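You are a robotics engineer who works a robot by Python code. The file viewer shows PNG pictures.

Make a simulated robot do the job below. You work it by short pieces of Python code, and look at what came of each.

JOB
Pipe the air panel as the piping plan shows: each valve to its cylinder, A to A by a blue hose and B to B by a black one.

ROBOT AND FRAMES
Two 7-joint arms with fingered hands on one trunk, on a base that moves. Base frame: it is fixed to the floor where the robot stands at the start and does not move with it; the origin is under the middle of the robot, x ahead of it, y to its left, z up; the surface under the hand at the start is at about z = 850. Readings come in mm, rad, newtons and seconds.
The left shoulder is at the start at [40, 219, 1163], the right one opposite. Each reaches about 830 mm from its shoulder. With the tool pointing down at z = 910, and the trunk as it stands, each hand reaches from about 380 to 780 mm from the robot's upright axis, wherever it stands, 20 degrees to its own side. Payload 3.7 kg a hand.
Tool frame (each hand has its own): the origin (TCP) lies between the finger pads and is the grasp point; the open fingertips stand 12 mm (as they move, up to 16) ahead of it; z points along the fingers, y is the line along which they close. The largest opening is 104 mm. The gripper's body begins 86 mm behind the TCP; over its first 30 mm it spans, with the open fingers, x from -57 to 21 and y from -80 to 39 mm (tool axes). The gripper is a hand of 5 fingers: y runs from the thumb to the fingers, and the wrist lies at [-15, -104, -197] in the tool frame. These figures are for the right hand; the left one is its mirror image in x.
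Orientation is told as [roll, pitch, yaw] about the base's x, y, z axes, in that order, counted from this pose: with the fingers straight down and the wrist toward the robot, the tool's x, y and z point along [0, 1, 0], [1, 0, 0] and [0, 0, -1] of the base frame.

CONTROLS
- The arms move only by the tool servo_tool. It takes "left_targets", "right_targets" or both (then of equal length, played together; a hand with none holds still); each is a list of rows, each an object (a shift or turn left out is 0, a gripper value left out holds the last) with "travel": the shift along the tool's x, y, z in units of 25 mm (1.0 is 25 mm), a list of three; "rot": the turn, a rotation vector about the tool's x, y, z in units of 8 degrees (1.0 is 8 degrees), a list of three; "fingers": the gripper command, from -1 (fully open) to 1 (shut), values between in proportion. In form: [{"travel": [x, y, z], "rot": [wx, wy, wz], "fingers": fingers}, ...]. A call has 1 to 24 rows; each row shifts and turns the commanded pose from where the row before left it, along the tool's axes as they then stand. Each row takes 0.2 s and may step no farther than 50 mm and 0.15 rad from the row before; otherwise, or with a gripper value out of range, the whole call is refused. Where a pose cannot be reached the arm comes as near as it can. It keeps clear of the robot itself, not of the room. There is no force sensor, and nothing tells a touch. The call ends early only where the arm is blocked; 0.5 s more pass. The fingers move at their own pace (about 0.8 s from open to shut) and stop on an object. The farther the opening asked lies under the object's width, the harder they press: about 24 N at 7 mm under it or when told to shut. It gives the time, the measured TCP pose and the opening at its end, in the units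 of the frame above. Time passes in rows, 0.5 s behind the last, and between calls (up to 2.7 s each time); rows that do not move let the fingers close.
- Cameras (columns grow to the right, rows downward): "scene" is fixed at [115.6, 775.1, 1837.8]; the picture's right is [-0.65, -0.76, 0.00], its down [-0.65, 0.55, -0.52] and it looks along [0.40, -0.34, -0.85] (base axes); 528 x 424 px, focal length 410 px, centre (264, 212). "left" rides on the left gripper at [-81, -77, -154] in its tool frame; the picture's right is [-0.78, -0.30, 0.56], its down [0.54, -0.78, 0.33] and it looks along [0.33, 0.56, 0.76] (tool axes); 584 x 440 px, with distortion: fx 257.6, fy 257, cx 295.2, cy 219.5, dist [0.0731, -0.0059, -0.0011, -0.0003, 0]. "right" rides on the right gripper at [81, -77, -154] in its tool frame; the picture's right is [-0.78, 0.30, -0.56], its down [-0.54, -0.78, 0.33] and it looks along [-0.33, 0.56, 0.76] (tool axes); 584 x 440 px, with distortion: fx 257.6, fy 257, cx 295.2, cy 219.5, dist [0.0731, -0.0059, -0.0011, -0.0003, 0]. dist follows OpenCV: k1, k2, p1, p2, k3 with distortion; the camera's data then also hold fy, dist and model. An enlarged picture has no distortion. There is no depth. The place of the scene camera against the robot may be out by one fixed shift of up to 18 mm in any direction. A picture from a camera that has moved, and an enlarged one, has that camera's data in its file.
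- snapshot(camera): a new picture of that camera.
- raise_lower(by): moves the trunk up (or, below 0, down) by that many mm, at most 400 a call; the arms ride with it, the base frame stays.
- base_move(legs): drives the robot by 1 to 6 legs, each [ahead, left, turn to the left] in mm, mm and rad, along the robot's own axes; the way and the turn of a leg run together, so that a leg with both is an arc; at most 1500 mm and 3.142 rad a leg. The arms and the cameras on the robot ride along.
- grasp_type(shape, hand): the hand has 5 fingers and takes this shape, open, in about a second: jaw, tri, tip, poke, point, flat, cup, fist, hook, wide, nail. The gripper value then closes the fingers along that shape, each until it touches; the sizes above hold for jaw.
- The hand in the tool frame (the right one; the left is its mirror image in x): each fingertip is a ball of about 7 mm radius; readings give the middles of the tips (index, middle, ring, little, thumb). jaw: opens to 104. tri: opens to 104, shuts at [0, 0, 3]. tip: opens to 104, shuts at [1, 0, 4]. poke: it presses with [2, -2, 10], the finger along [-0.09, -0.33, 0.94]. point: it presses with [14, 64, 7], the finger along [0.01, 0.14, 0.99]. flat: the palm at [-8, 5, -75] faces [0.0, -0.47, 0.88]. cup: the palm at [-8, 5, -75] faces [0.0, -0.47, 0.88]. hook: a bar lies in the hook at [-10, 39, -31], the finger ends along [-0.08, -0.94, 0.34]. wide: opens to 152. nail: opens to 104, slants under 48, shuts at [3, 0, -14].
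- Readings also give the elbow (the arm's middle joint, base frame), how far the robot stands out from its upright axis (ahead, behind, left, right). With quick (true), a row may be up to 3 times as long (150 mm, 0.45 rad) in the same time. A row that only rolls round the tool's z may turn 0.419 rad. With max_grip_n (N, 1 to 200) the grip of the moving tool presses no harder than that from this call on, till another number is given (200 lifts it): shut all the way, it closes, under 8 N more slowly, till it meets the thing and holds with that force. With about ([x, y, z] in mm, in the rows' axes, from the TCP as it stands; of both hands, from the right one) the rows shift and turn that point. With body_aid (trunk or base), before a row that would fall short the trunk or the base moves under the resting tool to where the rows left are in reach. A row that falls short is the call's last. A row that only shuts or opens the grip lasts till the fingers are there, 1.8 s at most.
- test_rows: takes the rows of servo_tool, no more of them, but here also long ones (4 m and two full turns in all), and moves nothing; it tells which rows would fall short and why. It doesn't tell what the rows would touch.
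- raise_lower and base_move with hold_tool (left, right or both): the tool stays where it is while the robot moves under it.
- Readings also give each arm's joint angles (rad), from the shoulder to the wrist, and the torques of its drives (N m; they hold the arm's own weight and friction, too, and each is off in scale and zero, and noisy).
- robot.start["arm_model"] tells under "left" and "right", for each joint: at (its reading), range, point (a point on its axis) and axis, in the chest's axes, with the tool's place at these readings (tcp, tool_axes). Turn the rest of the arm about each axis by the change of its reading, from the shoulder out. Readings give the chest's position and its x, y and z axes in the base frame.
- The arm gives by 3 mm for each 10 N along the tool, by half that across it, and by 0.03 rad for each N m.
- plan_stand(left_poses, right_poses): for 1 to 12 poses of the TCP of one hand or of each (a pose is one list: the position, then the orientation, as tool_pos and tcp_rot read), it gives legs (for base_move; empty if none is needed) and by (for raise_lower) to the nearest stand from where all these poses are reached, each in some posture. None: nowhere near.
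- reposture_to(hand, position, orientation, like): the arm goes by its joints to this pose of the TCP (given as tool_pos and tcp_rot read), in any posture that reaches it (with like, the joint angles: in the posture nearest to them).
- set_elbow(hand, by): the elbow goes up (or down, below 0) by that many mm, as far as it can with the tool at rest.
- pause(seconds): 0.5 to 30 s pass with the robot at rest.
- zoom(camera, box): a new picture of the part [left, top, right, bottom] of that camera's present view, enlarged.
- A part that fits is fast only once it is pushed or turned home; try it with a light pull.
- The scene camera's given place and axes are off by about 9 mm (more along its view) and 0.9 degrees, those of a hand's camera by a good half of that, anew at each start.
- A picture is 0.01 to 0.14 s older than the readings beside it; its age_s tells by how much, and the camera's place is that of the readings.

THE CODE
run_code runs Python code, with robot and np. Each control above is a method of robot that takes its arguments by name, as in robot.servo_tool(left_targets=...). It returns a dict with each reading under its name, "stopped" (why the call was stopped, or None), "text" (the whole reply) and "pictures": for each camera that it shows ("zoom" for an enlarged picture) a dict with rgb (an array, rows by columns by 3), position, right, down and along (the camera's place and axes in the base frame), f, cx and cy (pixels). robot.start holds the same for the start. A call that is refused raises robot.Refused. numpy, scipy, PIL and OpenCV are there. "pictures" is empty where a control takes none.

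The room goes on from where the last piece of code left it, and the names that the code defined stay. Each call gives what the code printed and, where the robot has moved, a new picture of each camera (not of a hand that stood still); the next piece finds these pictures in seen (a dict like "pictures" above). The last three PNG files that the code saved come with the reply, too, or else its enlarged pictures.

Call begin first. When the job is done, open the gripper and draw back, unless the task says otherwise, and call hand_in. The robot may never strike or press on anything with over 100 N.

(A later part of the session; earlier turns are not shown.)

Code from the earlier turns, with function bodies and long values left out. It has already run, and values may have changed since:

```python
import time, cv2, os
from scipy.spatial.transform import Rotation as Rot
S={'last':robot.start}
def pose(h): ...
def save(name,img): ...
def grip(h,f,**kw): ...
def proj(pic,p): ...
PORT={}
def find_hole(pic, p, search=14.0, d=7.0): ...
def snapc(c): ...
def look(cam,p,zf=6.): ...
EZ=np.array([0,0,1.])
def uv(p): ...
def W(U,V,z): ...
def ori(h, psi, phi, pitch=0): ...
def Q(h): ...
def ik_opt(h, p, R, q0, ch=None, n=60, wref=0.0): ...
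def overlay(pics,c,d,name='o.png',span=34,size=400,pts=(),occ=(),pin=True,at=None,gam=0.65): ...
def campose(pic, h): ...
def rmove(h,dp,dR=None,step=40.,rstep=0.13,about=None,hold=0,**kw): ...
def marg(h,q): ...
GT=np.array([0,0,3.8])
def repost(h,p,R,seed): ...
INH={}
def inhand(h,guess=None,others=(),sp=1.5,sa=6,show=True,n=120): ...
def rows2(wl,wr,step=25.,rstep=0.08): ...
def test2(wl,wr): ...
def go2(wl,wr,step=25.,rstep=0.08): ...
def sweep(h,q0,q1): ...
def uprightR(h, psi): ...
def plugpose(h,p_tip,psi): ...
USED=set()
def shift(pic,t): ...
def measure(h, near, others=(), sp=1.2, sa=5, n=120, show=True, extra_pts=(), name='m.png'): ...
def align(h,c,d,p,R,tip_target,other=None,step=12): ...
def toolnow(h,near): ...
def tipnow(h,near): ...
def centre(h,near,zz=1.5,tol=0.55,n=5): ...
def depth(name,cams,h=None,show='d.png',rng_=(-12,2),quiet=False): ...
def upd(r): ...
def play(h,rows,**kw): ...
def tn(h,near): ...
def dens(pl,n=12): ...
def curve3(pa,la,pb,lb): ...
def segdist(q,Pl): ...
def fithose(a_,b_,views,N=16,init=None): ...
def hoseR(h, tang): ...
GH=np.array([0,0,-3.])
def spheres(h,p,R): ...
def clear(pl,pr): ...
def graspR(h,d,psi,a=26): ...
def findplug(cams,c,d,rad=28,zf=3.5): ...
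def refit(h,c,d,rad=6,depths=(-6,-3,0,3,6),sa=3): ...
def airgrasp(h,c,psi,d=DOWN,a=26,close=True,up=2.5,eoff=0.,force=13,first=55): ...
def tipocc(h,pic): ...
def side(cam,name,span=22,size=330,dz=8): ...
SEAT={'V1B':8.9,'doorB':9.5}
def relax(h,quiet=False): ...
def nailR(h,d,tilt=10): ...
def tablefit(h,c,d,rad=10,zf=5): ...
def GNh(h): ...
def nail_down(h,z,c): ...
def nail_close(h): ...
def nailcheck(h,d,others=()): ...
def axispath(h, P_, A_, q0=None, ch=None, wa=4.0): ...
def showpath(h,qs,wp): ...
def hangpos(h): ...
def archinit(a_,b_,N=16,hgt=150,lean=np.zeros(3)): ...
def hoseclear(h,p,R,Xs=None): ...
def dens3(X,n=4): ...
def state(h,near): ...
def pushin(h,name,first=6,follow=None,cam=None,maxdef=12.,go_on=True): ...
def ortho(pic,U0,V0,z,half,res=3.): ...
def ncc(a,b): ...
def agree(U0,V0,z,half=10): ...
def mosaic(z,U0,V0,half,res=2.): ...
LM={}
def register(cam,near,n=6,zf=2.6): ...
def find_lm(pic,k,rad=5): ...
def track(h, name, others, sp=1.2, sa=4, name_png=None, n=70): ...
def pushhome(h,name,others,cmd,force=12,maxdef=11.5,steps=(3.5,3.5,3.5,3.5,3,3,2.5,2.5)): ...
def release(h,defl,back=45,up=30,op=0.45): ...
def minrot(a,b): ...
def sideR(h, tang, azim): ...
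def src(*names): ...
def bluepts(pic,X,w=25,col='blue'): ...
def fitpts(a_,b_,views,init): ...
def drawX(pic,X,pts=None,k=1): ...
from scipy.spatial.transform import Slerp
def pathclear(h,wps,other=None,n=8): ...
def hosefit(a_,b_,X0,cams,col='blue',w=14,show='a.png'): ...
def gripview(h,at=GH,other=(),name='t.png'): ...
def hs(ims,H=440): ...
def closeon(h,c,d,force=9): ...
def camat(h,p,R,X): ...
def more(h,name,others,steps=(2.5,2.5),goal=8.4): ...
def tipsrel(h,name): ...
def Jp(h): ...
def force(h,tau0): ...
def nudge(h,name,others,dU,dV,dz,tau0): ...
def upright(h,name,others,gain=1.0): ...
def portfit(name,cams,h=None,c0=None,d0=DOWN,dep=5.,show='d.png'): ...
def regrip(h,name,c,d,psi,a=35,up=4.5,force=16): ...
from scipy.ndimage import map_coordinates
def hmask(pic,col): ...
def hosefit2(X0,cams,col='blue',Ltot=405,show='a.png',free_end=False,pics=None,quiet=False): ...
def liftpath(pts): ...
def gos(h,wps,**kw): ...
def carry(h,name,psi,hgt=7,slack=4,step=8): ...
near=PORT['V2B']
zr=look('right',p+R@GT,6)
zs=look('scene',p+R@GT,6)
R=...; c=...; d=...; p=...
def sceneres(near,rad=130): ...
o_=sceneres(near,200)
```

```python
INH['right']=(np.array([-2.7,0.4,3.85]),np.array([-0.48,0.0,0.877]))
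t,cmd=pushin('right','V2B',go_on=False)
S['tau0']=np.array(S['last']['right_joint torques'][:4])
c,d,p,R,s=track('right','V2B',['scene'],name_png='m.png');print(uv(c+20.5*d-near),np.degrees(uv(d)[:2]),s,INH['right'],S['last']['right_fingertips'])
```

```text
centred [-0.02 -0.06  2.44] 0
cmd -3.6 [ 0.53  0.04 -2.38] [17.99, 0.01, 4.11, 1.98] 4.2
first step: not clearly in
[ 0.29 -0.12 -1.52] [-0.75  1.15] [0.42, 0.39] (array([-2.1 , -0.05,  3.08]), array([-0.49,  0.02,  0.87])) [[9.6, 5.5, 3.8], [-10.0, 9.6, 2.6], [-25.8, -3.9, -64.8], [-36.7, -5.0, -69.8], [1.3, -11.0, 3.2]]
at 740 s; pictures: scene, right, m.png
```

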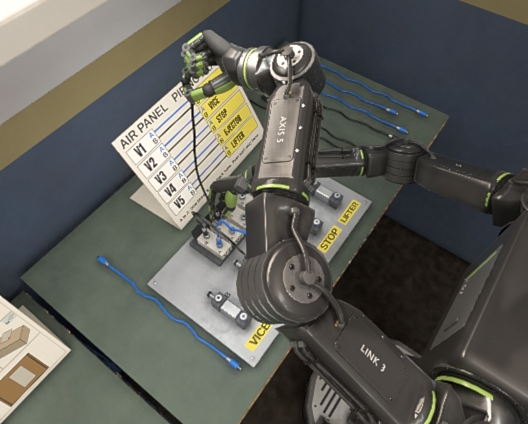

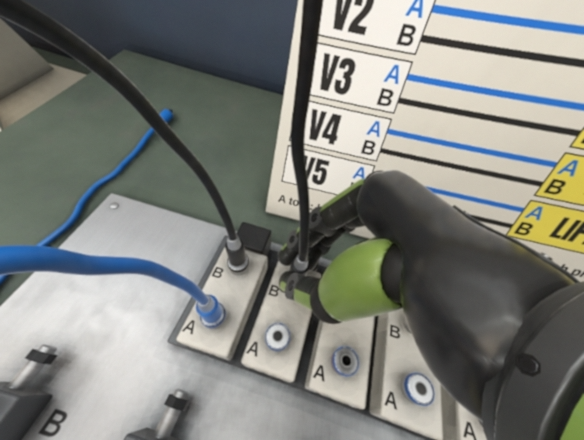

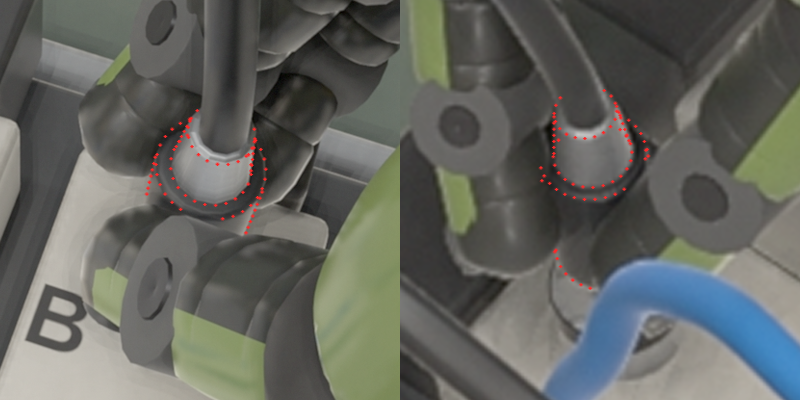

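```python
S['defl']=1.2;tau0=S['tau0']
for mv in [(0,0,3),(0,0,3)]:
    dep=nudge('right','V2B',['scene'],*mv,tau0)
tipsrel('right','V2B')
```

```text
(0, 0, 3) defl 1.4 depth 3.2 tilt [-1.4  1.6] a 29 c [-2.   0.   2.9] [0.42, 0.39] 4.5 F [ 6.  4. -5.]
(0, 0, 3) defl 3.1 depth 4.0 tilt [-2.3  2.8] a 28 c [-2.1 -0.   2.3] [0.4, 0.39] 4.6 F [ 7.  5. -8.]
index [ 5.9 10.3 20.6] r 11.9
middle [10.2 -7.9 12. ] r 12.9
ring [ -2.1 -55.8  62.3] r 55.8
little [ -3.3 -67.7  61.1] r 67.8
thumb [-10.1   2.3  17.9] r 10.4
at 742 s; pictures: scene, m.png
```

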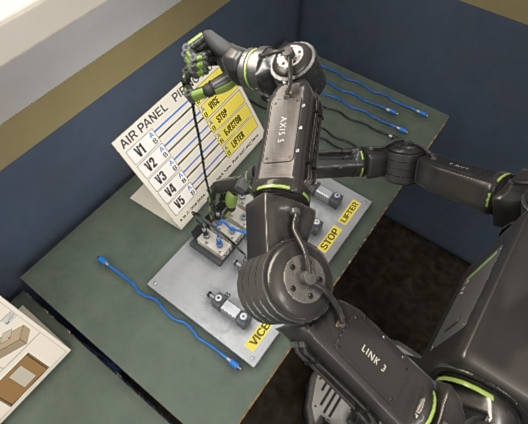

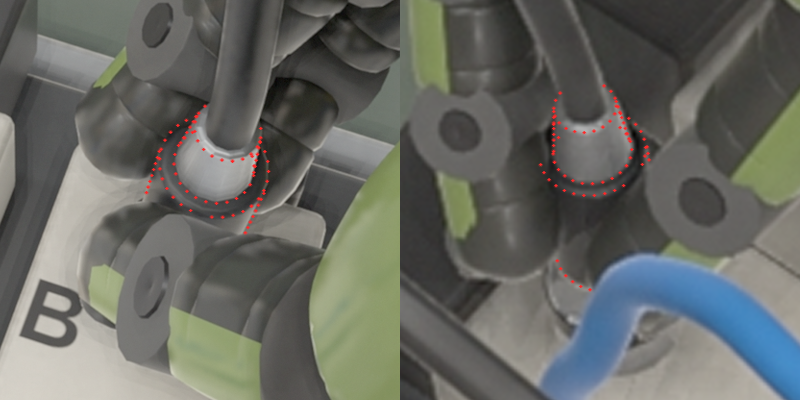

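```python
rmove('left',[0,0,-4],step=4)
grip('right',1.0,max_grip_n=13)
for mv in [(-0.5,0,3),(-0.5,0,3),(0,0,3)]:
    dep=nudge('right','V2B',['scene'],*mv,tau0);print('   hand z',(toolnow('right',near)[0]-near)[2].round(1))
    if dep>8.2:break
tipsrel('right','V2B')
```

```text
(-0.5, 0, 3) defl 5.5 depth 4.8 tilt [-2.3  5.7] a 25 c [-2.2  0.5  2.2] [0.43, 0.39] 3.9 F [  7.   5. -11.]
   hand z 18.8
(-0.5, 0, 3) defl 8.4 depth 4.9 tilt [-2.8  7. ] a 24 c [-2.4  0.8  0.7] [0.44, 0.39] 4.4 F [  5.   4. -13.]
   hand z 17.5
(0, 0, 3) defl 7.8 depth 5.0 tilt [-4.3  7.5] a 23 c [-1.8  1.5 -0.6] [0.44, 0.38] 5.5 F [  3.   3. -14.]
   hand z 15.7
index [ 3.   9.2 17.4] r 9.7
middle [10.8 -7.6  7.3] r 13.2
ring [ -3.4 -56.1  58.2] r 56.2
little [ -4.6 -68.   56.9] r 68.1
thumb [-9.2  1.1 14.8] r 9.3
at 745 s; pictures: scene, right, left, m.png
```

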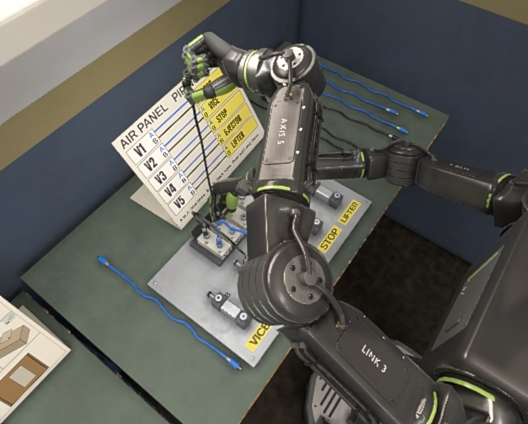

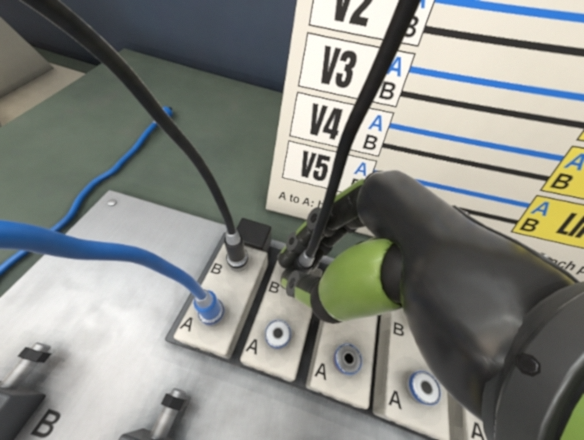

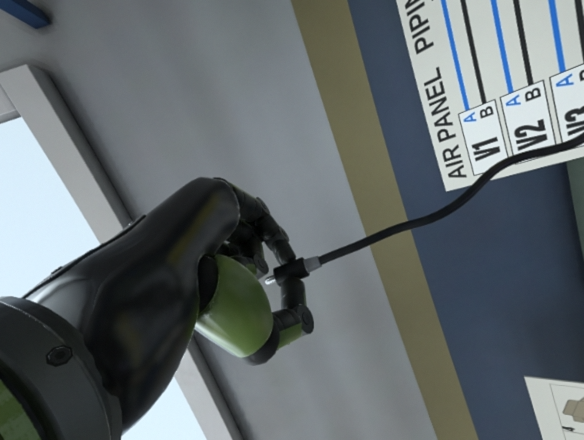

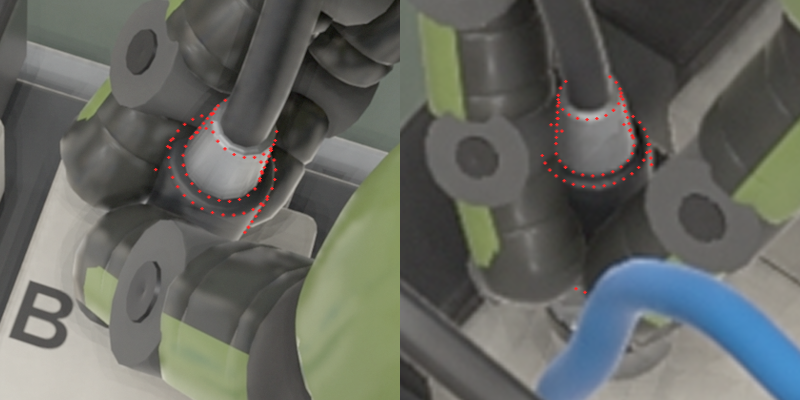

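```python
h='right';rmove(h,W(0,1.5,5),step=3);print(force(h,tau0))
grip(h,0.6,max_grip_n=10);upd(robot.pause(seconds=0.5));print(S['last']['right_grip_width'])
c,d=portfit('V2B',['right','scene'],'right',d0=W(-0.03,0.05,-1))
```

```text
[ 1.  2. -7.]
23.1
V2B depth 3.4 tilt [-1.8  5.3] [0.45, 0.33]
at 748 s; pictures: scene, right, d.png
```

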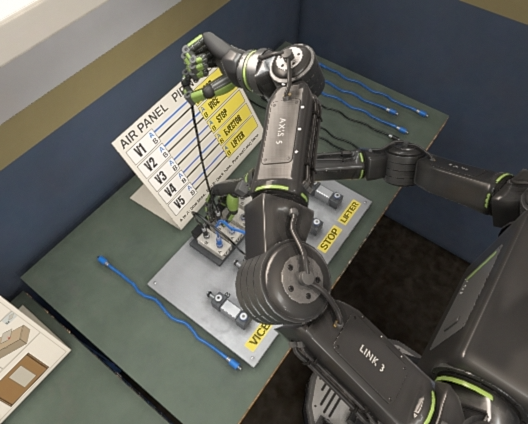

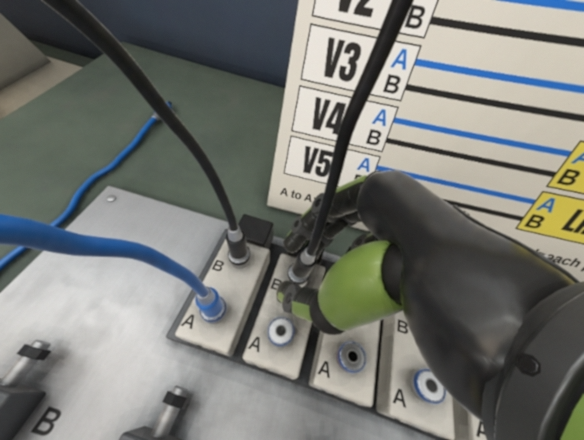

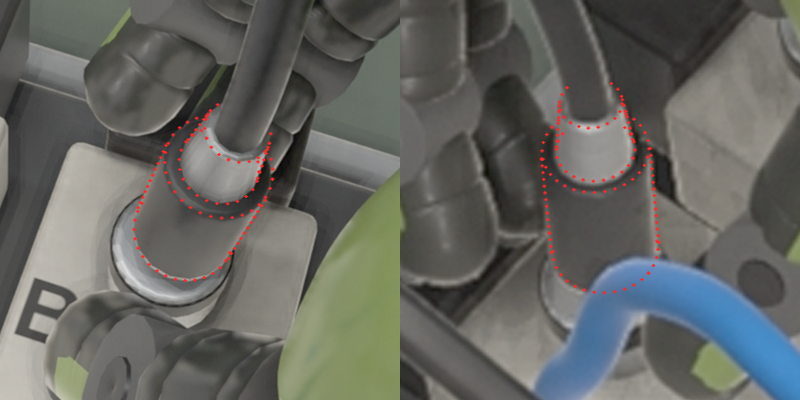

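```python
regrip('right','V2B',c,d,0,a=40,up=2.5,force=15);tau0=S['tau0']
for mv in [(0,1,3),(0,0,3),(0,0,3)]:
    dep=nudge('right','V2B',['scene'],*mv,tau0);print('   hand z',(toolnow('right',near)[0]-near)[2].round(1))
    if dep>8.2:break
tipsrel('right','V2B')
```

```text
off [ 0.5 -0.2 -0.3]
index [ 9.4  6.1 25.2] r 11.2
middle [10.7 -8.6 15.3] r 13.7
ring [ -4.7 -64.4  56.4] r 64.6
little [ -5.3 -78.   52.9] r 78.2
thumb [-11.5  -2.3  20.8] r 11.8
(0, 1, 3) defl 2.6 depth 3.7 tilt [-2.4  6. ] a 34 c [-2.4  0.4  4.7] [0.45, 0.36] 8.1 F [ 1.  0. -3.]
   hand z 21.8
(0, 0, 3) defl 5.2 depth 3.5 tilt [-2.9  6.6] a 34 c [-2.   0.3  4.3] [0.47, 0.34] 7.9 F [ 0.  1. -7.]
   hand z 21.4
(0, 0, 3) defl 6.6 depth 3.9 tilt [-3.8  7.5] a 33 c [-2.   0.2  3.6] [0.46, 0.37] 8.1 F [  1.   1. -11.]
   hand z 20.5
index [ 8.8  4.8 23.2] r 10.0
middle [11.  -8.7 12.2] r 14.0
ring [ -4.1 -64.1  54. ] r 64.2
little [ -4.7 -77.6  50.5] r 77.7
thumb [-10.6  -1.7  18.8] r 10.7
at 756 s; pictures: scene, right, m.png
```

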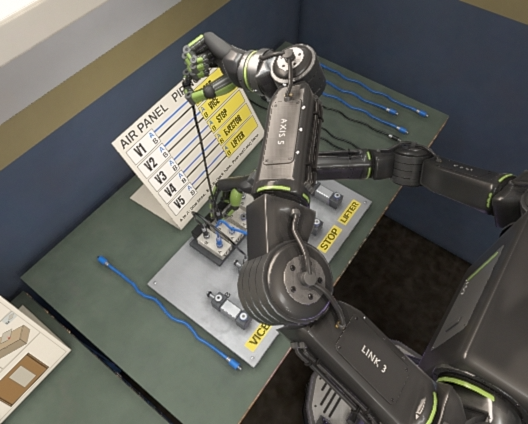

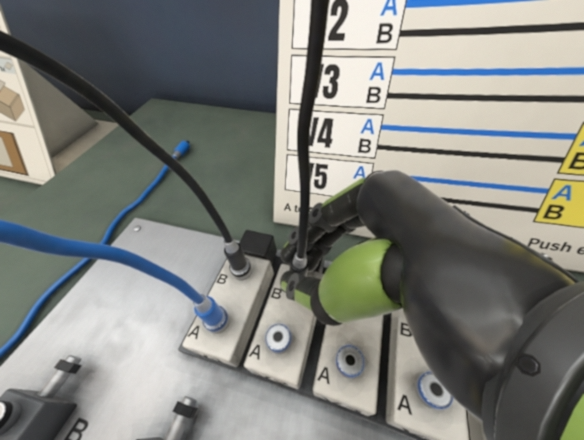

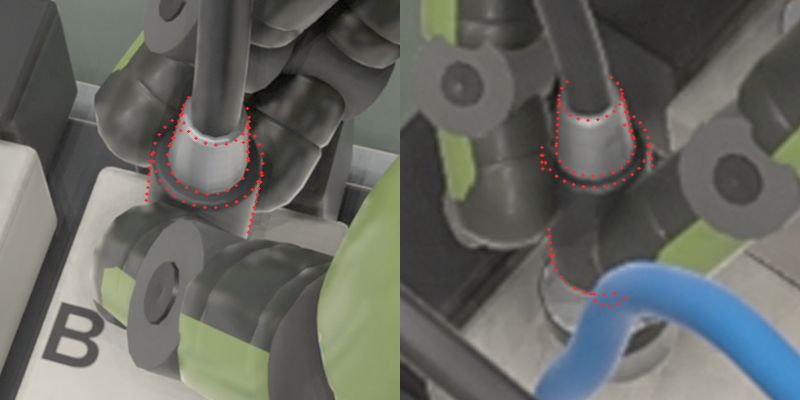

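```python
for mv in [(-1,2.5,-1),(-0.7,2,0)]:
    dep=nudge('right','V2B',['scene'],*mv,tau0);print('   hand',uv(toolnow('right',near)[0]-near).round(1))
    if dep>8.2:break
```

```text
(-1, 2.5, -1) defl 5.9 depth 4.1 tilt [-4.   6.2] a 34 c [-2.4  0.2  3.4] [0.46, 0.35] 8.4 F [-7. -1. -5.]
   hand [ 0.6 -2.6 20.4]
(-0.7, 2, 0) defl 6.1 depth 4.1 tilt [-3.5  4.7] a 35 c [-2.6  0.4  3.2] [0.46, 0.35] 8.4 F [-2.  2. -7.]
   hand [ 0.6 -1.9 20.4]
at 758 s; pictures: scene, m.png
```

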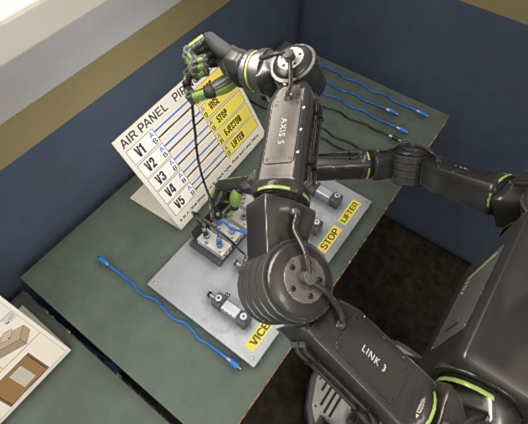

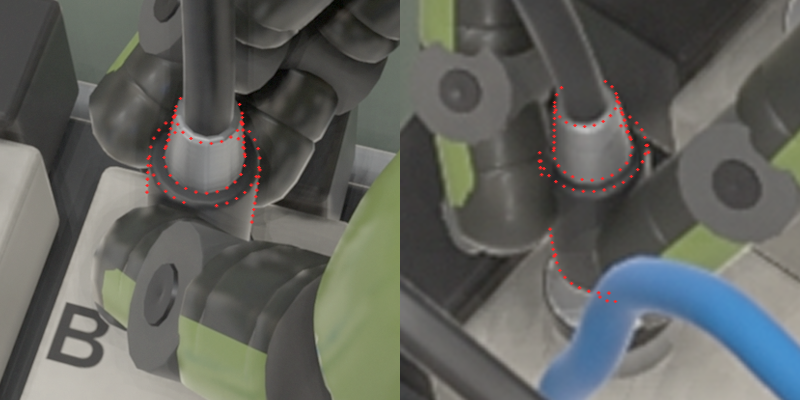

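```python
for mv in [(-1,2,1.5),(-0.7,1.5,2.5),(0,0.5,2.5)]:
    dep=nudge('right','V2B',['scene'],*mv,tau0);print('   hand',uv(toolnow('right',near)[0]-near).round(1))
    if dep>8.0:break
tipsrel('right','V2B')
```

```text
(-1, 2, 1.5) defl 6.7 depth 4.1 tilt [-1.9  1.9] a 38 c [-2.8  0.6  2.2] [0.47, 0.34] 8.5 F [-4.  3. -8.]
   hand [-0.2 -0.2 20. ]
(-0.7, 1.5, 2.5) defl 7.5 depth 5.6 tilt [-1.1 -1.7] a 42 c [-3.   0.6  1.7] [0.39, 0.38] 7.7 F [-6.  2. -8.]
   hand [-0.7  1.5 18.1]
(0, 0.5, 2.5) defl 9.9 depth 5.7 tilt [-0.9 -3.5] a 44 c [-2.4  1.5  0.7] [0.41, 0.39] 9.2 F [-10.  -1.  -7.]
   hand [-1.   2.7 16.8]
index [ 5.3 11.  20.8] r 12.2
middle [11.2 -1.8  9.2] r 11.3
ring [ -6.1 -57.9  50.4] r 58.2
little [ -6.7 -71.4  47. ] r 71.8
thumb [-9.4  4.  15.2] r 10.2
at 763 s; pictures: scene, right, m.png
```

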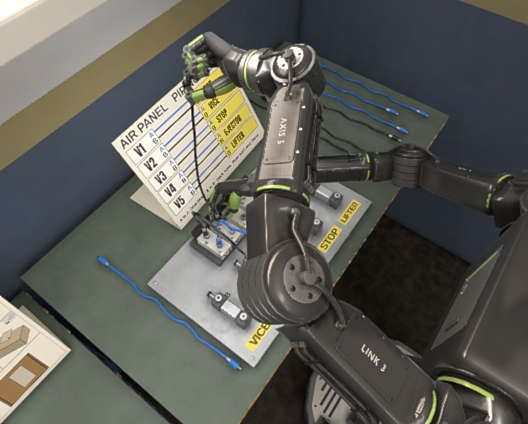

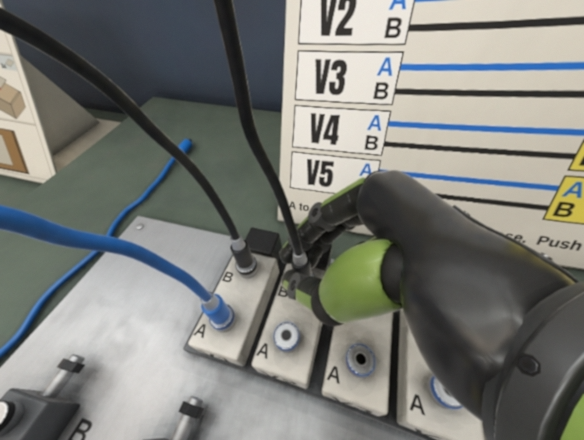

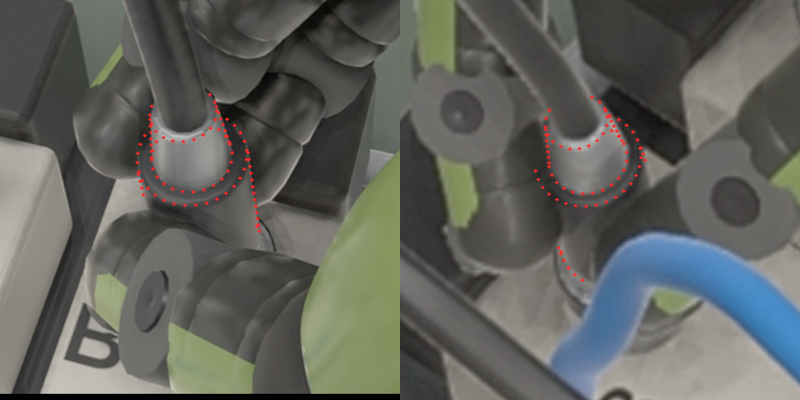

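```python
h='right';rmove(h,W(2,-2,7),step=3);print(force(h,tau0))
grip(h,0.6,max_grip_n=10);upd(robot.pause(seconds=0.5))
c,d=portfit('V2B',['right','scene'],'right',dep=6)
regrip('right','V2B',c,d,0,a=37,up=4.5,force=16);tau0=S['tau0']
def steer(h,name,others,tau0,steps,goal=8.2,gain=0.9,lim=2.):
    near=PORT[name];c,d,p,R,s=track(h,name,others)
    for dz in steps:
        lat=uv(d)[:2]*20*gain;n_=np.linalg.norm(lat)
        if n_>lim:lat*=lim/n_
        if n_<0.6:lat*=0
        zb=pose(h)[0][2];rmove(h,W(lat[0],lat[1],-dz),step=2);S['defl']+=dz-(zb-pose(h)[0][2])
        c,d,p,R,s=track(h,name,others,name_png='m.png');dep=-(c+20.5*d-near)[2];mid=(p+R@S['last'][h+'_fingertips'][1]-near)[2]
        print(lat.round(1),dz,'defl %.1f depth %.1f'%(S['defl'],dep),'tilt',np.degrees(uv(d)[:2]).round(1),'a %.0f'%np.degrees(np.arcsin(abs(INH[h][1][0]))),'mid %.1f'%mid,s,S['last'][h+'_grip_width'],'F',force(h,tau0))
        if dep>goal or abs(d[2])<np.cos(np.radians(10)) or mid<8:break
    return dep
steer('right','V2B',['scene'],tau0,(3.5,3.5,3,2.5,2.5),gain=0.5,lim=1.2)
```

```text
[-7. -1.  0.]
V2B depth 5.2 tilt [-2.9 -2.3] [0.38, 0.38]
off [0.4 0.  0.4]
index [10.3  7.2 25.6] r 12.5
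middle [11.5 -5.8 13.7] r 12.9
ring [ -2.5 -60.2  59.7] r 60.3
little [ -4.9 -72.7  56.2] r 72.9
thumb [-11.1   0.4  20. ] r 11.1
[-0. -0.] 3.5 defl 2.3 depth 4.3 tilt [-3.4 -1.2] a 38 mid 13.5 [0.45, 0.31] 7.0 F [ 6.  4. -7.]
[-0.6 -0.2] 3.5 defl 5.4 depth 4.6 tilt [-3.1 -0.4] a 37 mid 13.0 [0.45, 0.35] 6.2 F [ 5.  3. -9.]
[-0. -0.] 3 defl 9.2 depth 3.9 tilt [-4.7 -0.9] a 38 mid 12.3 [0.42, 0.33] 6.2 F [  6.   5. -13.]
[-0.8 -0.2] 2.5 defl 10.5 depth 4.9 tilt [-5.7 -0.6] a 38 mid 11.6 [0.44, 0.34] 6.3 F [  5.   4. -14.]
[-1.  -0.1] 2.5 defl 9.5 depth 8.5 tilt [-5.7  1.8] a 35 mid 9.6 [0.46, 0.35] 6.5 F [  3.   4. -13.]
at 778 s; pictures: scene, right, d.png, m.png
```

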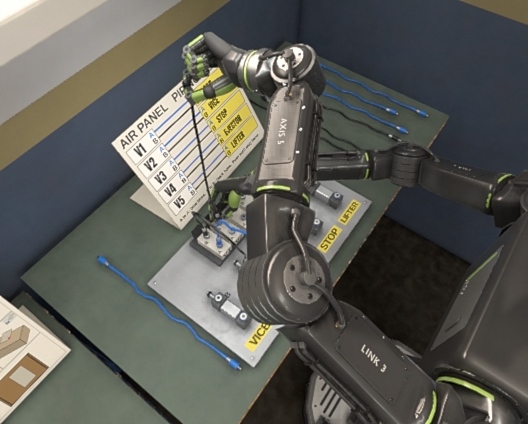

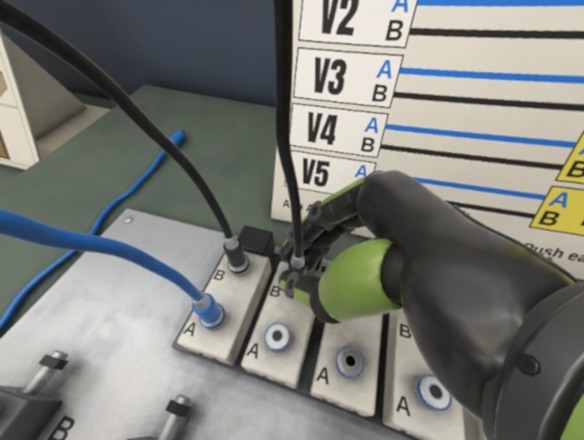

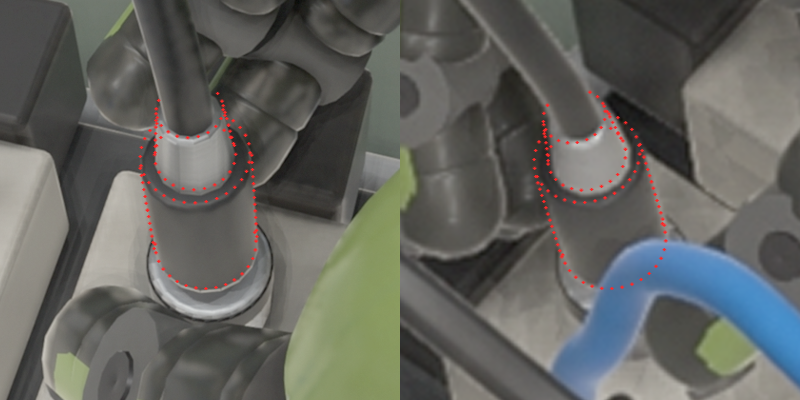

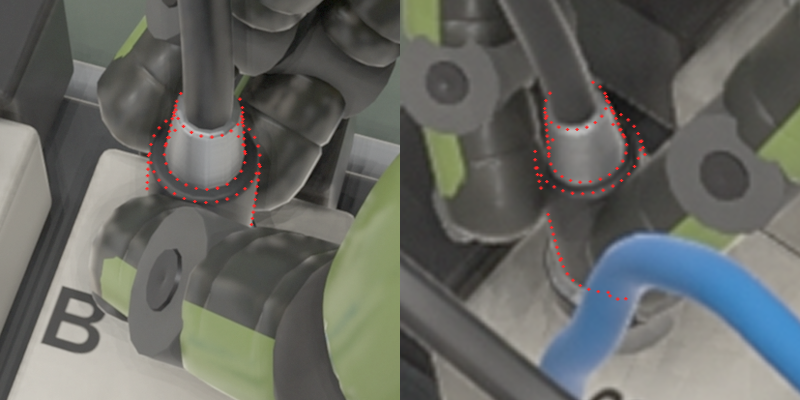

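```python
def finish(h,name,others,tau0,back=45,up=30):
    nudge(h,name,others,0,0,2,tau0)
    dep=nudge(h,name,others,0,0,-(S['defl']+4),tau0)
    rmove(h,[0,0,-3],step=2);release(h,0,back,up)
    c,d=portfit(name,[h]+list(others),h,dep=9);SEAT[name]=round(-(c+20.5*d-PORT[name])[2],1)
finish('right','V2B',['scene'],tau0)
```

```text
(0, 0, 2) defl 11.1 depth 8.4 tilt [-5.2  1.4] a 36 c [-1.5 -0.1  4.3] [0.46, 0.33] 6.6 F [  5.   4. -15.]
(0, 0, np.float64(-15.099999999999909)) defl -2.2 depth 7.6 tilt [-1.2  3.2] a 34 c [-2.9  0.2  5.1] [0.46, 0.33] 5.4 F [-1.  0.  4.]
V2B depth 8.9 tilt [0.6 0.6] [0.44, 0.35]
at 785 s; pictures: scene, right, m.png, d.png
```

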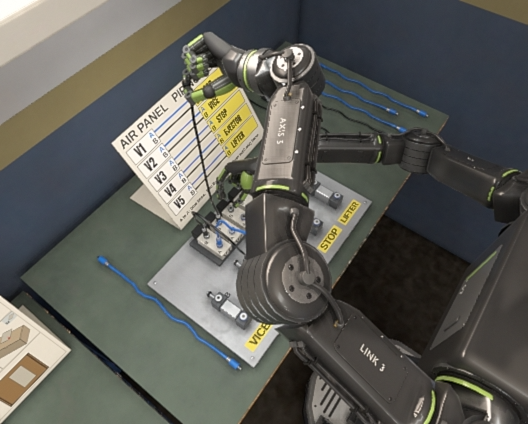

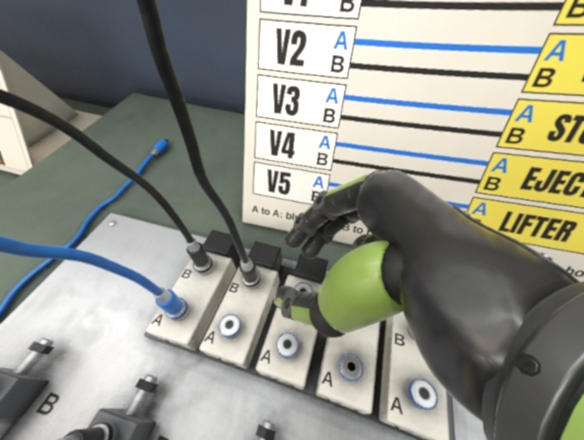

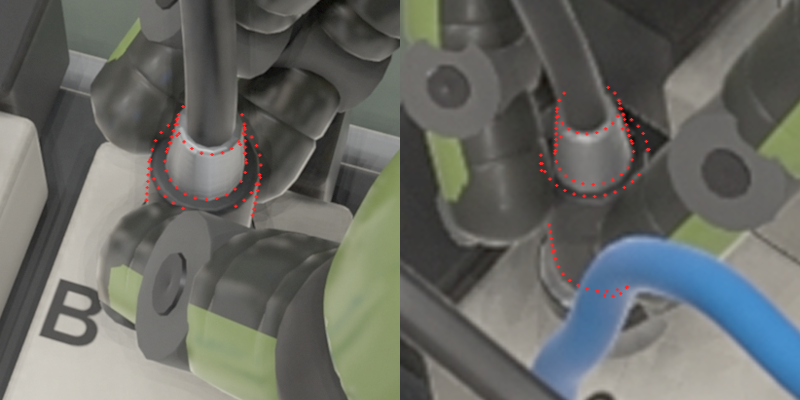

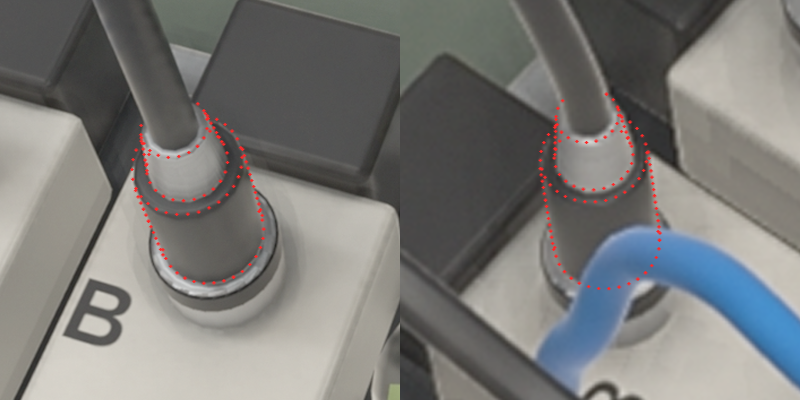

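```python
def handover_search(feeder,first,second,lean=24,Lf=418,Lp=225,azs=(30,45,60,75,90,105),rolls=(-60,-45,-30,-15,0,15,30),top=8,dirv=None):
    helper='left' if feeder=='right' else 'right';fer=PORT[first]+[0,0,22.5]
    dv=(PORT[second]-PORT[first])*[1,1,0] if dirv is None else dirv;dv=dv/np.linalg.norm(dv);tg=dv*np.sin(np.radians(lean))+EZ*np.cos(np.radians(lean))
    hp=fer+tg*Lp;out=[];qf,qh=Q(feeder),Q(helper);sg=1 if feeder=='right' else -1
    for azf in rolls:
        # feeder: index side down the hose, fingers pointing to azimuth azf
        Rf=sideR(feeder,-tg,azf);pf=fer+tg*Lf-Rf@(GNh(feeder)+[21*sg,0,0])
        q1,ok1=ik_opt(feeder,pf,Rf,qf)
        if not ok1 or marg(feeder,q1)<0.12:continue
        for az in azs:
            Rh=sideR(helper,tg,az);ph=hp-Rh@GH;P_={feeder:(pf,Rf),helper:(ph,Rh)}
            cl=clear(P_['left'],P_['right'])[0];hc=hoseclear(helper,ph,Rh).min()
            q2,ok2=ik_opt(helper,ph,Rh,qh)
            if ok2:out.append((min(cl,2*hc,60)+20*min(marg(feeder,q1),marg(helper,q2),0.5),azf,az,cl,hc,round(marg(feeder,q1),2),round(marg(helper,q2),2),pf,Rf,ph,Rh))
    out.sort(key=lambda t:-t[0])
    for o in out[:top]:print('azf',o[1],'az',o[2],'hands',o[3],'hoses',o[4],'margins',o[5],o[6],uv(o[7]).round(),uv(o[9]).round())
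    return out,fer,tg,hp
print(uv(pose('left')[1][:,2]),uv(pose('left')[1][:,0]))
out,fer,tg,hp=handover_search('left','V2B','viceB',Lf=405,rolls=(0,15,30,45,60,75),top=14)
```

```text
[ 0.66  0.65 -0.38] [0.26 0.27 0.93]
azf 45 az 90 hands 78 hoses 27 margins 0.37 0.82 [ 586.  503. 1325.] [ 628.  431. 1138.]
azf 45 az 105 hands 113 hoses 27 margins 0.37 0.78 [ 586.  503. 1325.] [ 627.  431. 1138.]
azf 0 az 90 hands 122 hoses 27 margins 0.33 0.82 [ 589.  494. 1329.] [ 628.  431. 1138.]
azf 0 az 105 hands 132 hoses 27 margins 0.33 0.78 [ 589.  494. 1329.] [ 627.  431. 1138.]
azf 60 az 105 hands 83 hoses 27 margins 0.29 0.78 [ 583.  505. 1323.] [ 627.  431. 1138.]
azf 30 az 90 hands 113 hoses 27 margins 0.28 0.82 [ 588.  500. 1326.] [ 628.  431. 1138.]
azf 30 az 105 hands 116 hoses 27 margins 0.28 0.78 [ 588.  500. 1326.] [ 627.  431. 1138.]
azf 15 az 90 hands 115 hoses 27 margins 0.27 0.82 [ 589.  497. 1327.] [ 628.  431. 1138.]
azf 15 az 105 hands 122 hoses 27 margins 0.27 0.78 [ 589.  497. 1327.] [ 627.  431. 1138.]
azf 0 az 75 hands 115 hoses 26 margins 0.33 0.71 [ 589.  494. 1329.] [ 629.  431. 1138.]
azf 30 az 75 hands 75 hoses 26 margins 0.28 0.71 [ 588.  500. 1326.] [ 629.  431. 1138.]
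azf 15 az 75 hands 113 hoses 26 margins 0.27 0.71 [ 589.  497. 1327.] [ 629.  431. 1138.]
azf 75 az 105 hands 43 hoses 27 margins 0.29 0.78 [ 580.  506. 1322.] [ 627.  431. 1138.]
azf 60 az 90 hands 40 hoses 27 margins 0.29 0.82 [ 583.  505. 1323.] [ 628.  431. 1138.]
at 785 s; pictures: none, as the robot has not moved
```

```python
def ho_poses(feeder,first,tg,azf,az,Lf=395,Lp=218):
    helper='left' if feeder=='right' else 'right';sg=1 if feeder=='right' else -1;fer=PORT[first]+[0,0,32.5]
    Rf=sideR(feeder,-tg,azf);pf=fer+tg*Lf-Rf@(GNh(feeder)+[21*sg,0,0]);Rh=sideR(helper,tg,az);hp=fer+tg*Lp
    return fer,(pf,Rf),hp,Rh
fer,wf,hp,Rh=ho_poses('left','V2B',tg,45,90)
p,R=pose('left');mid=(p+wf[0])/2;mid=fer+(mid-fer)/np.linalg.norm(mid-fer)*(np.linalg.norm(p-fer)+np.linalg.norm(wf[0]-fer))/2
Rm=Slerp([0,1],Rot.from_matrix([R,wf[1]]))(0.5).as_matrix()
gos('right',[(W(660,290,1040),ori('right',0,55))],step=25)
gos('left',[(mid,Rm),wf],step=15,rstep=0.06)
pre=(hp-Rh@GH-Rh[:,2]*55,Rh);print(pathclear('right',[pre]))
gos('right',[pre],step=25,rstep=0.1);grip('right',0.25);print(Q('left'),Q('right'))
p,R=pose('left');top=p+R@(GNh('left')+[-21,0,2]);X=hosefit2(np.linspace(fer,top,17),['scene','right','left'],'black',Ltot=412)
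```

```text
right at [ 576.9  434.8 1040.1] err [-1.87 -0.01 -0.1 ] [-0.04  0.17  0.2 ] w 28.1
left at [ 456.3  624.3 1325.9] err [ 0.42 -2.22 -0.43] [ 0.07 -0.11  0.34] w 8.2
[(118, 72)]
right at [ 520.6  509.7 1158.2] err [0.21 1.44 0.22] [ 0.08 -0.2  -0.2 ] w 28.1
[ 2.13  0.56 -1.9   2.14  0.2  -1.67  0.6 ] [ 0.94  0.5  -0.82  1.68  1.05 -0.49  1.13]
[[686, 358, 944], [682, 363, 968], [673, 373, 990], [661, 381, 1011], [651, 388, 1034], [637, 397, 1054], [632, 404, 1079], [631, 409, 1104], [633, 418, 1128], [630, 432, 1149], [630, 445, 1172], [626, 461, 1191], [615, 473, 1210], [608, 479, 1233], [602, 484, 1258], [591, 489, 1281], [585, 486, 1305]]
at 792 s; pictures: scene, right, left, a.png
```

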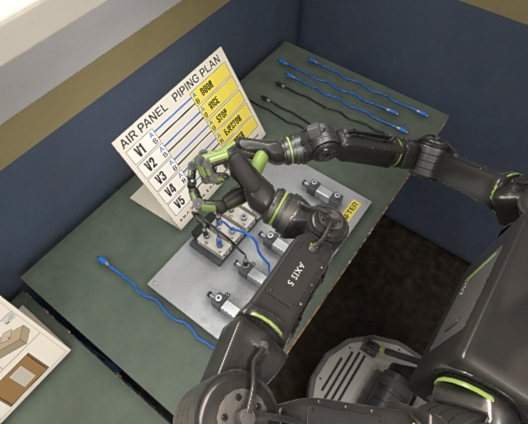

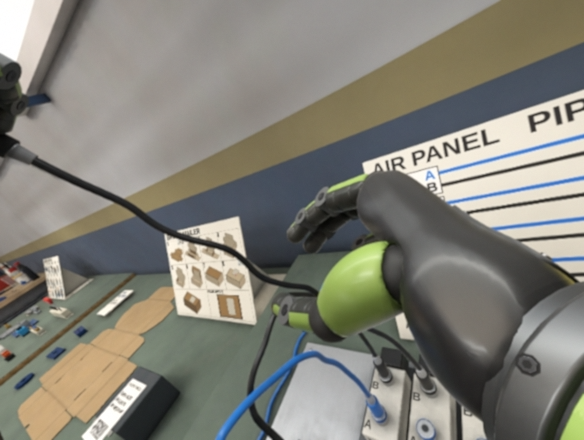

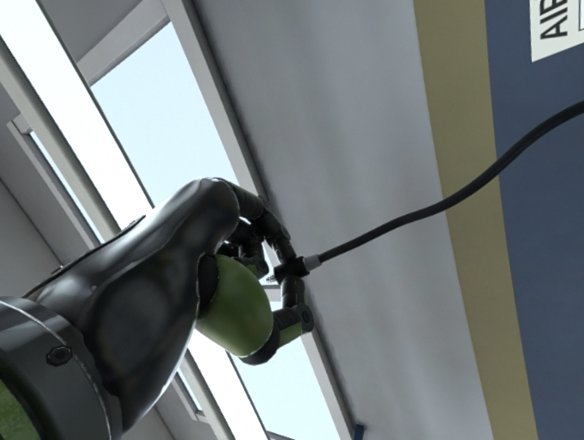

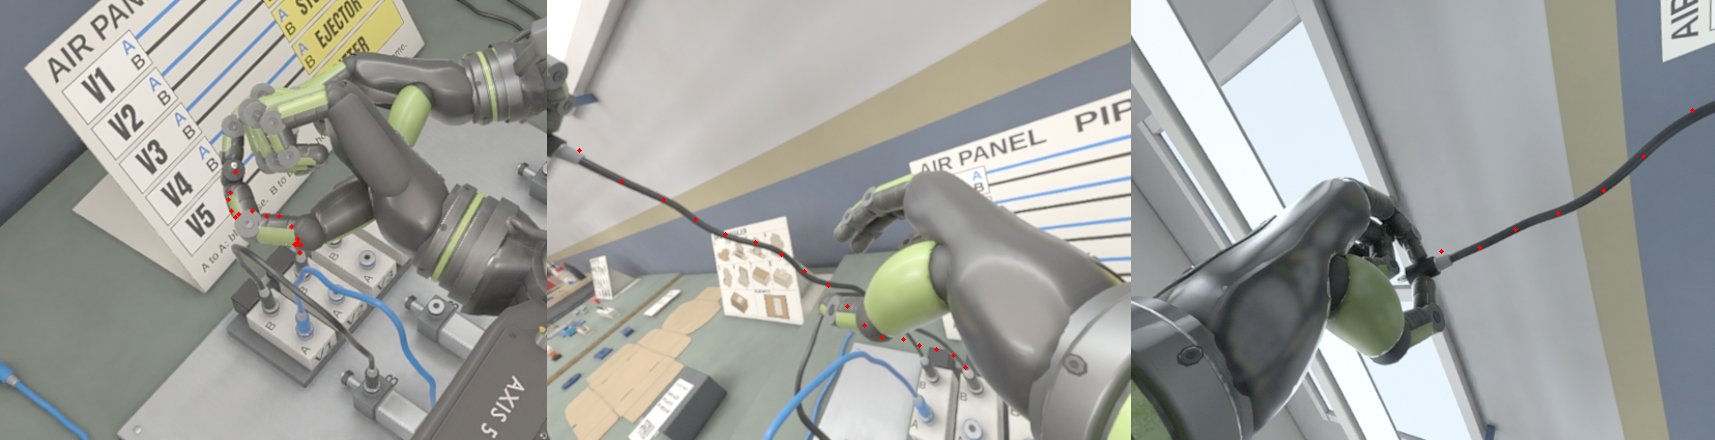

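```python
zl=snapc('left');v1=look('right',X[10],1.6)
gos('right',[(pre[0]+Rh@[10,45,5],Rh)],step=20);v2=look('right',X[10],1.6)
gos('right',[(pre[0]+Rh@[0,-12,18],Rh)],step=20);v3=look('right',X[10],1.6)
X=hosefit2(X,None,'black',Ltot=412,pics=[v1,v2,v3,zl])
```

```text
right at [ 560.5  528.2 1177.8] err [-1.47  0.14  0.45] [-0.   -0.11 -0.21] w 38.1
right at [ 505.6  525.3 1151.3] err [ 1.52  0.15 -1.59] [-0.29  0.18  0.41] w 38.1
[[686, 358, 944], [675, 365, 966], [667, 369, 991], [654, 375, 1013], [646, 379, 1037], [635, 391, 1059], [629, 407, 1080], [633, 417, 1104], [636, 425, 1128], [633, 437, 1149], [634, 448, 1171], [626, 460, 1191], [615, 471, 1210], [608, 479, 1233], [601, 483, 1257], [591, 488, 1280], [585, 486, 1305]]
at 797 s; pictures: scene, right
```

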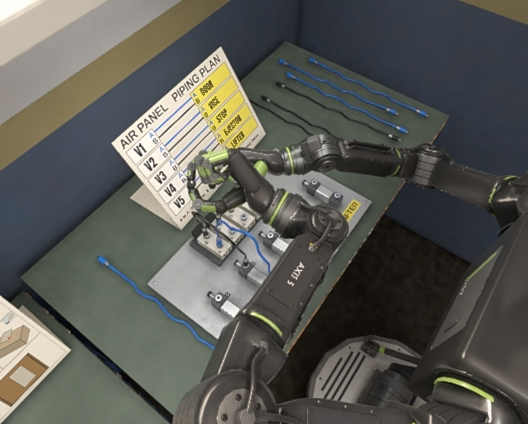

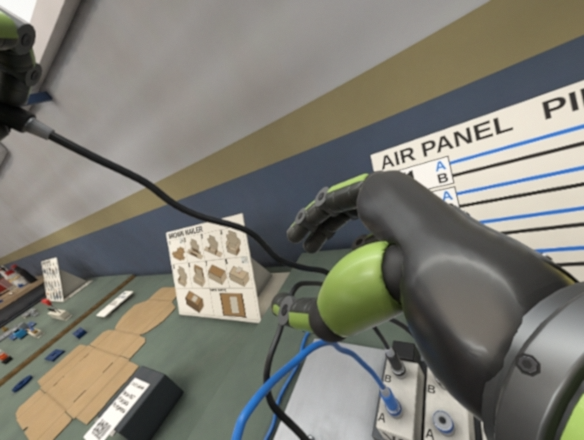

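```python
save('b.png',hs([drawX(z,X) for z in (v1,v2,v3)]))
hp=X[9]*0.75+X[10]*0.25;tl=X[10]-X[8];tl/=np.linalg.norm(tl);print(uv(hp),uv(tl),uv(Rh[:,0]))
Rh2=minrot(Rh[:,0],(tl+Rh[:,0])/2)@Rh;pg=hp-Rh2@GH
print(clear(pose('left'),(pg,Rh2)),hoseclear('right',pg,Rh2))
gos('right',[(pg-Rh2[:,2]*25,Rh2),(pg,Rh2)],step=10)
gripview('right')
```

```text
[ 633.27  439.89 1154.68] [-0.06  0.46  0.88] [-0.26  0.31  0.91]
(65, (np.int64(7), np.int64(10))) [ 39  57  45  86  73  56  56  82 100 127 169 158]
right at [ 514.2  576.5 1151.7] err [-0.18  0.69  1.84] [ 0.39 -0.05 -0.18] w 38.1
at 799 s; pictures: scene, right, b.png, t.png
```

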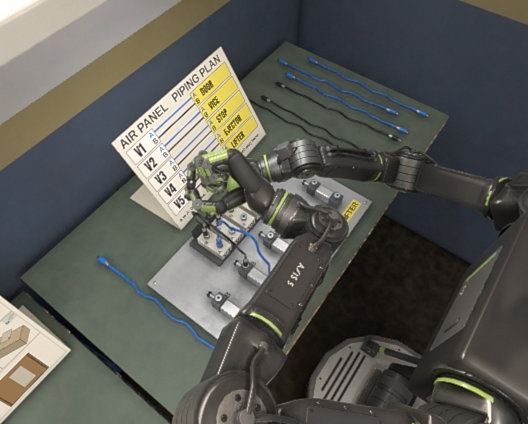

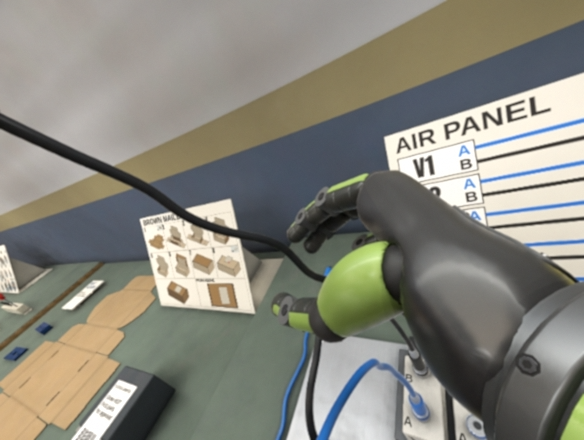

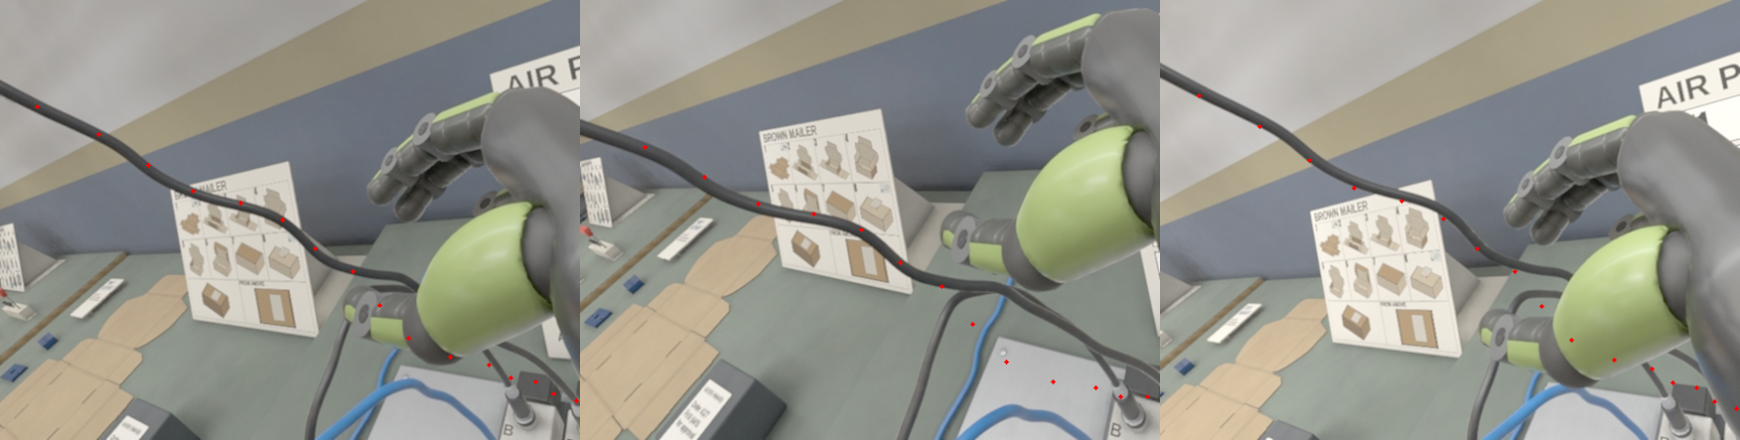

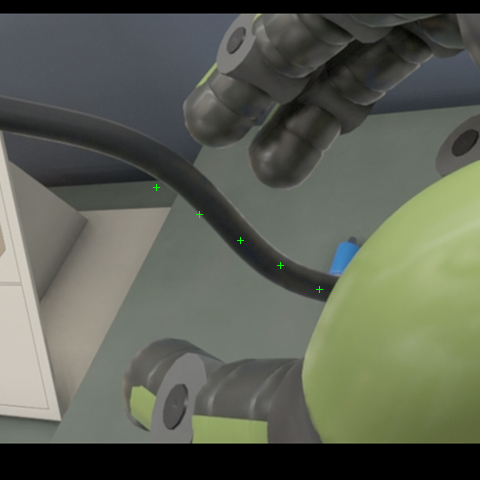

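```python
def hosewidth(z,X3,col='black'):
    # width of the hose across the picture near point X3; returns centre pixel and distance for a 6 mm hose
    u=proj(z,X3);gr=z['rgb'].astype(np.float32).mean(2) if col=='black' else -(z['rgb'][...,2].astype(np.float32)-z['rgb'][...,0])
    s=z['f']/((X3-z['position'])@z['along']);best=None
    for ang in np.radians(np.arange(0,180,5)):
        t=np.array([np.cos(ang),np.sin(ang)]);n=np.array([-t[1],t[0]]);ss=np.arange(-12*s,12*s,0.5);tt=np.linspace(-3*s,3*s,9)
        P=u+ss[:,None,None]*n+tt[None,:,None]*t;v=map_coordinates(gr,[P[...,1],P[...,0]],order=1,mode='nearest').mean(1);dv=np.gradient(cv2.GaussianBlur(v[:,None],(1,0),0,sigmaY=1.5)[:,0]) if False else np.gradient(v)
        for wd in np.arange(4.2*s,7.6*s,0.5):
            k=int(round(wd/0.5));sc=np.minimum(-dv[:-k],dv[k:]);i=sc.argmax()
            if best is None or sc[i]>best[0]:best=(sc[i],u+n*(ss[i]+k*0.25),k*0.5,ang)
    return best[1],best[2]/s,best[0]
p,R=pose('right');z=look('right',p+R@GH,6);pc,Rc=campose(z,'right')
for x in(-10,0,10,20):print(x,hosewidth(z,pc+Rc@(GH+[x,0,0])))
v4=look('right',X[10],1.6);X=hosefit2(X,None,'black',Ltot=412,pics=[v1,v2,v4,snapc('left')],show='b.png')
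print(np.array([Rc.T@(x-pc) for x in X[7:12]]).round(1))
```

```text
-10 (array([353.11, 282.06]), np.float64(5.391646762592072), np.float32(6.3613243))
0 (array([297.38, 235.53]), np.float64(5.479453647824367), np.float32(7.8758755))
10 (array([247.92, 181.24]), np.float64(5.620512420470803), np.float32(6.014349))
20 (array([186.29, 125.94]), np.float64(5.341932262863134), np.float32(2.0617418))
[[686, 358, 944], [673, 381, 953], [666, 394, 974], [665, 391, 999], [665, 387, 1025], [661, 386, 1052], [658, 393, 1079], [653, 406, 1103], [642, 424, 1122], [633, 437, 1142], [633, 444, 1167], [626, 455, 1188], [614, 467, 1208], [606, 476, 1231], [601, 481, 1256], [591, 487, 1279], [585, 486, 1305]]
[[-60.4  12.1 -12.4]
 [-34.9   4.4  -4.4]
 [ -9.8  -0.5  -1.4]
 [ 15.3   3.4  -3.9]
 [ 40.1  -0.3  -3.8]]
at 799 s; pictures: none, as the robot has not moved
```

```python
rmove('right',Rh2@[0,1,2.5],step=4)
r=grip('right',1.0,max_grip_n=7.5);upd(robot.pause(seconds=1.0));print(S['last']['right_grip_width'],S['last']['right_fingertips'])
gripview('right')
```

```text
0.0 [[9.5, 0.3, 4.4], [-8.9, 4.2, 5.7], [-25.7, -5.8, -64.0], [-35.8, -5.8, -69.5], [-0.6, -9.3, 3.7]]
at 803 s; pictures: scene, right, t.png
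```

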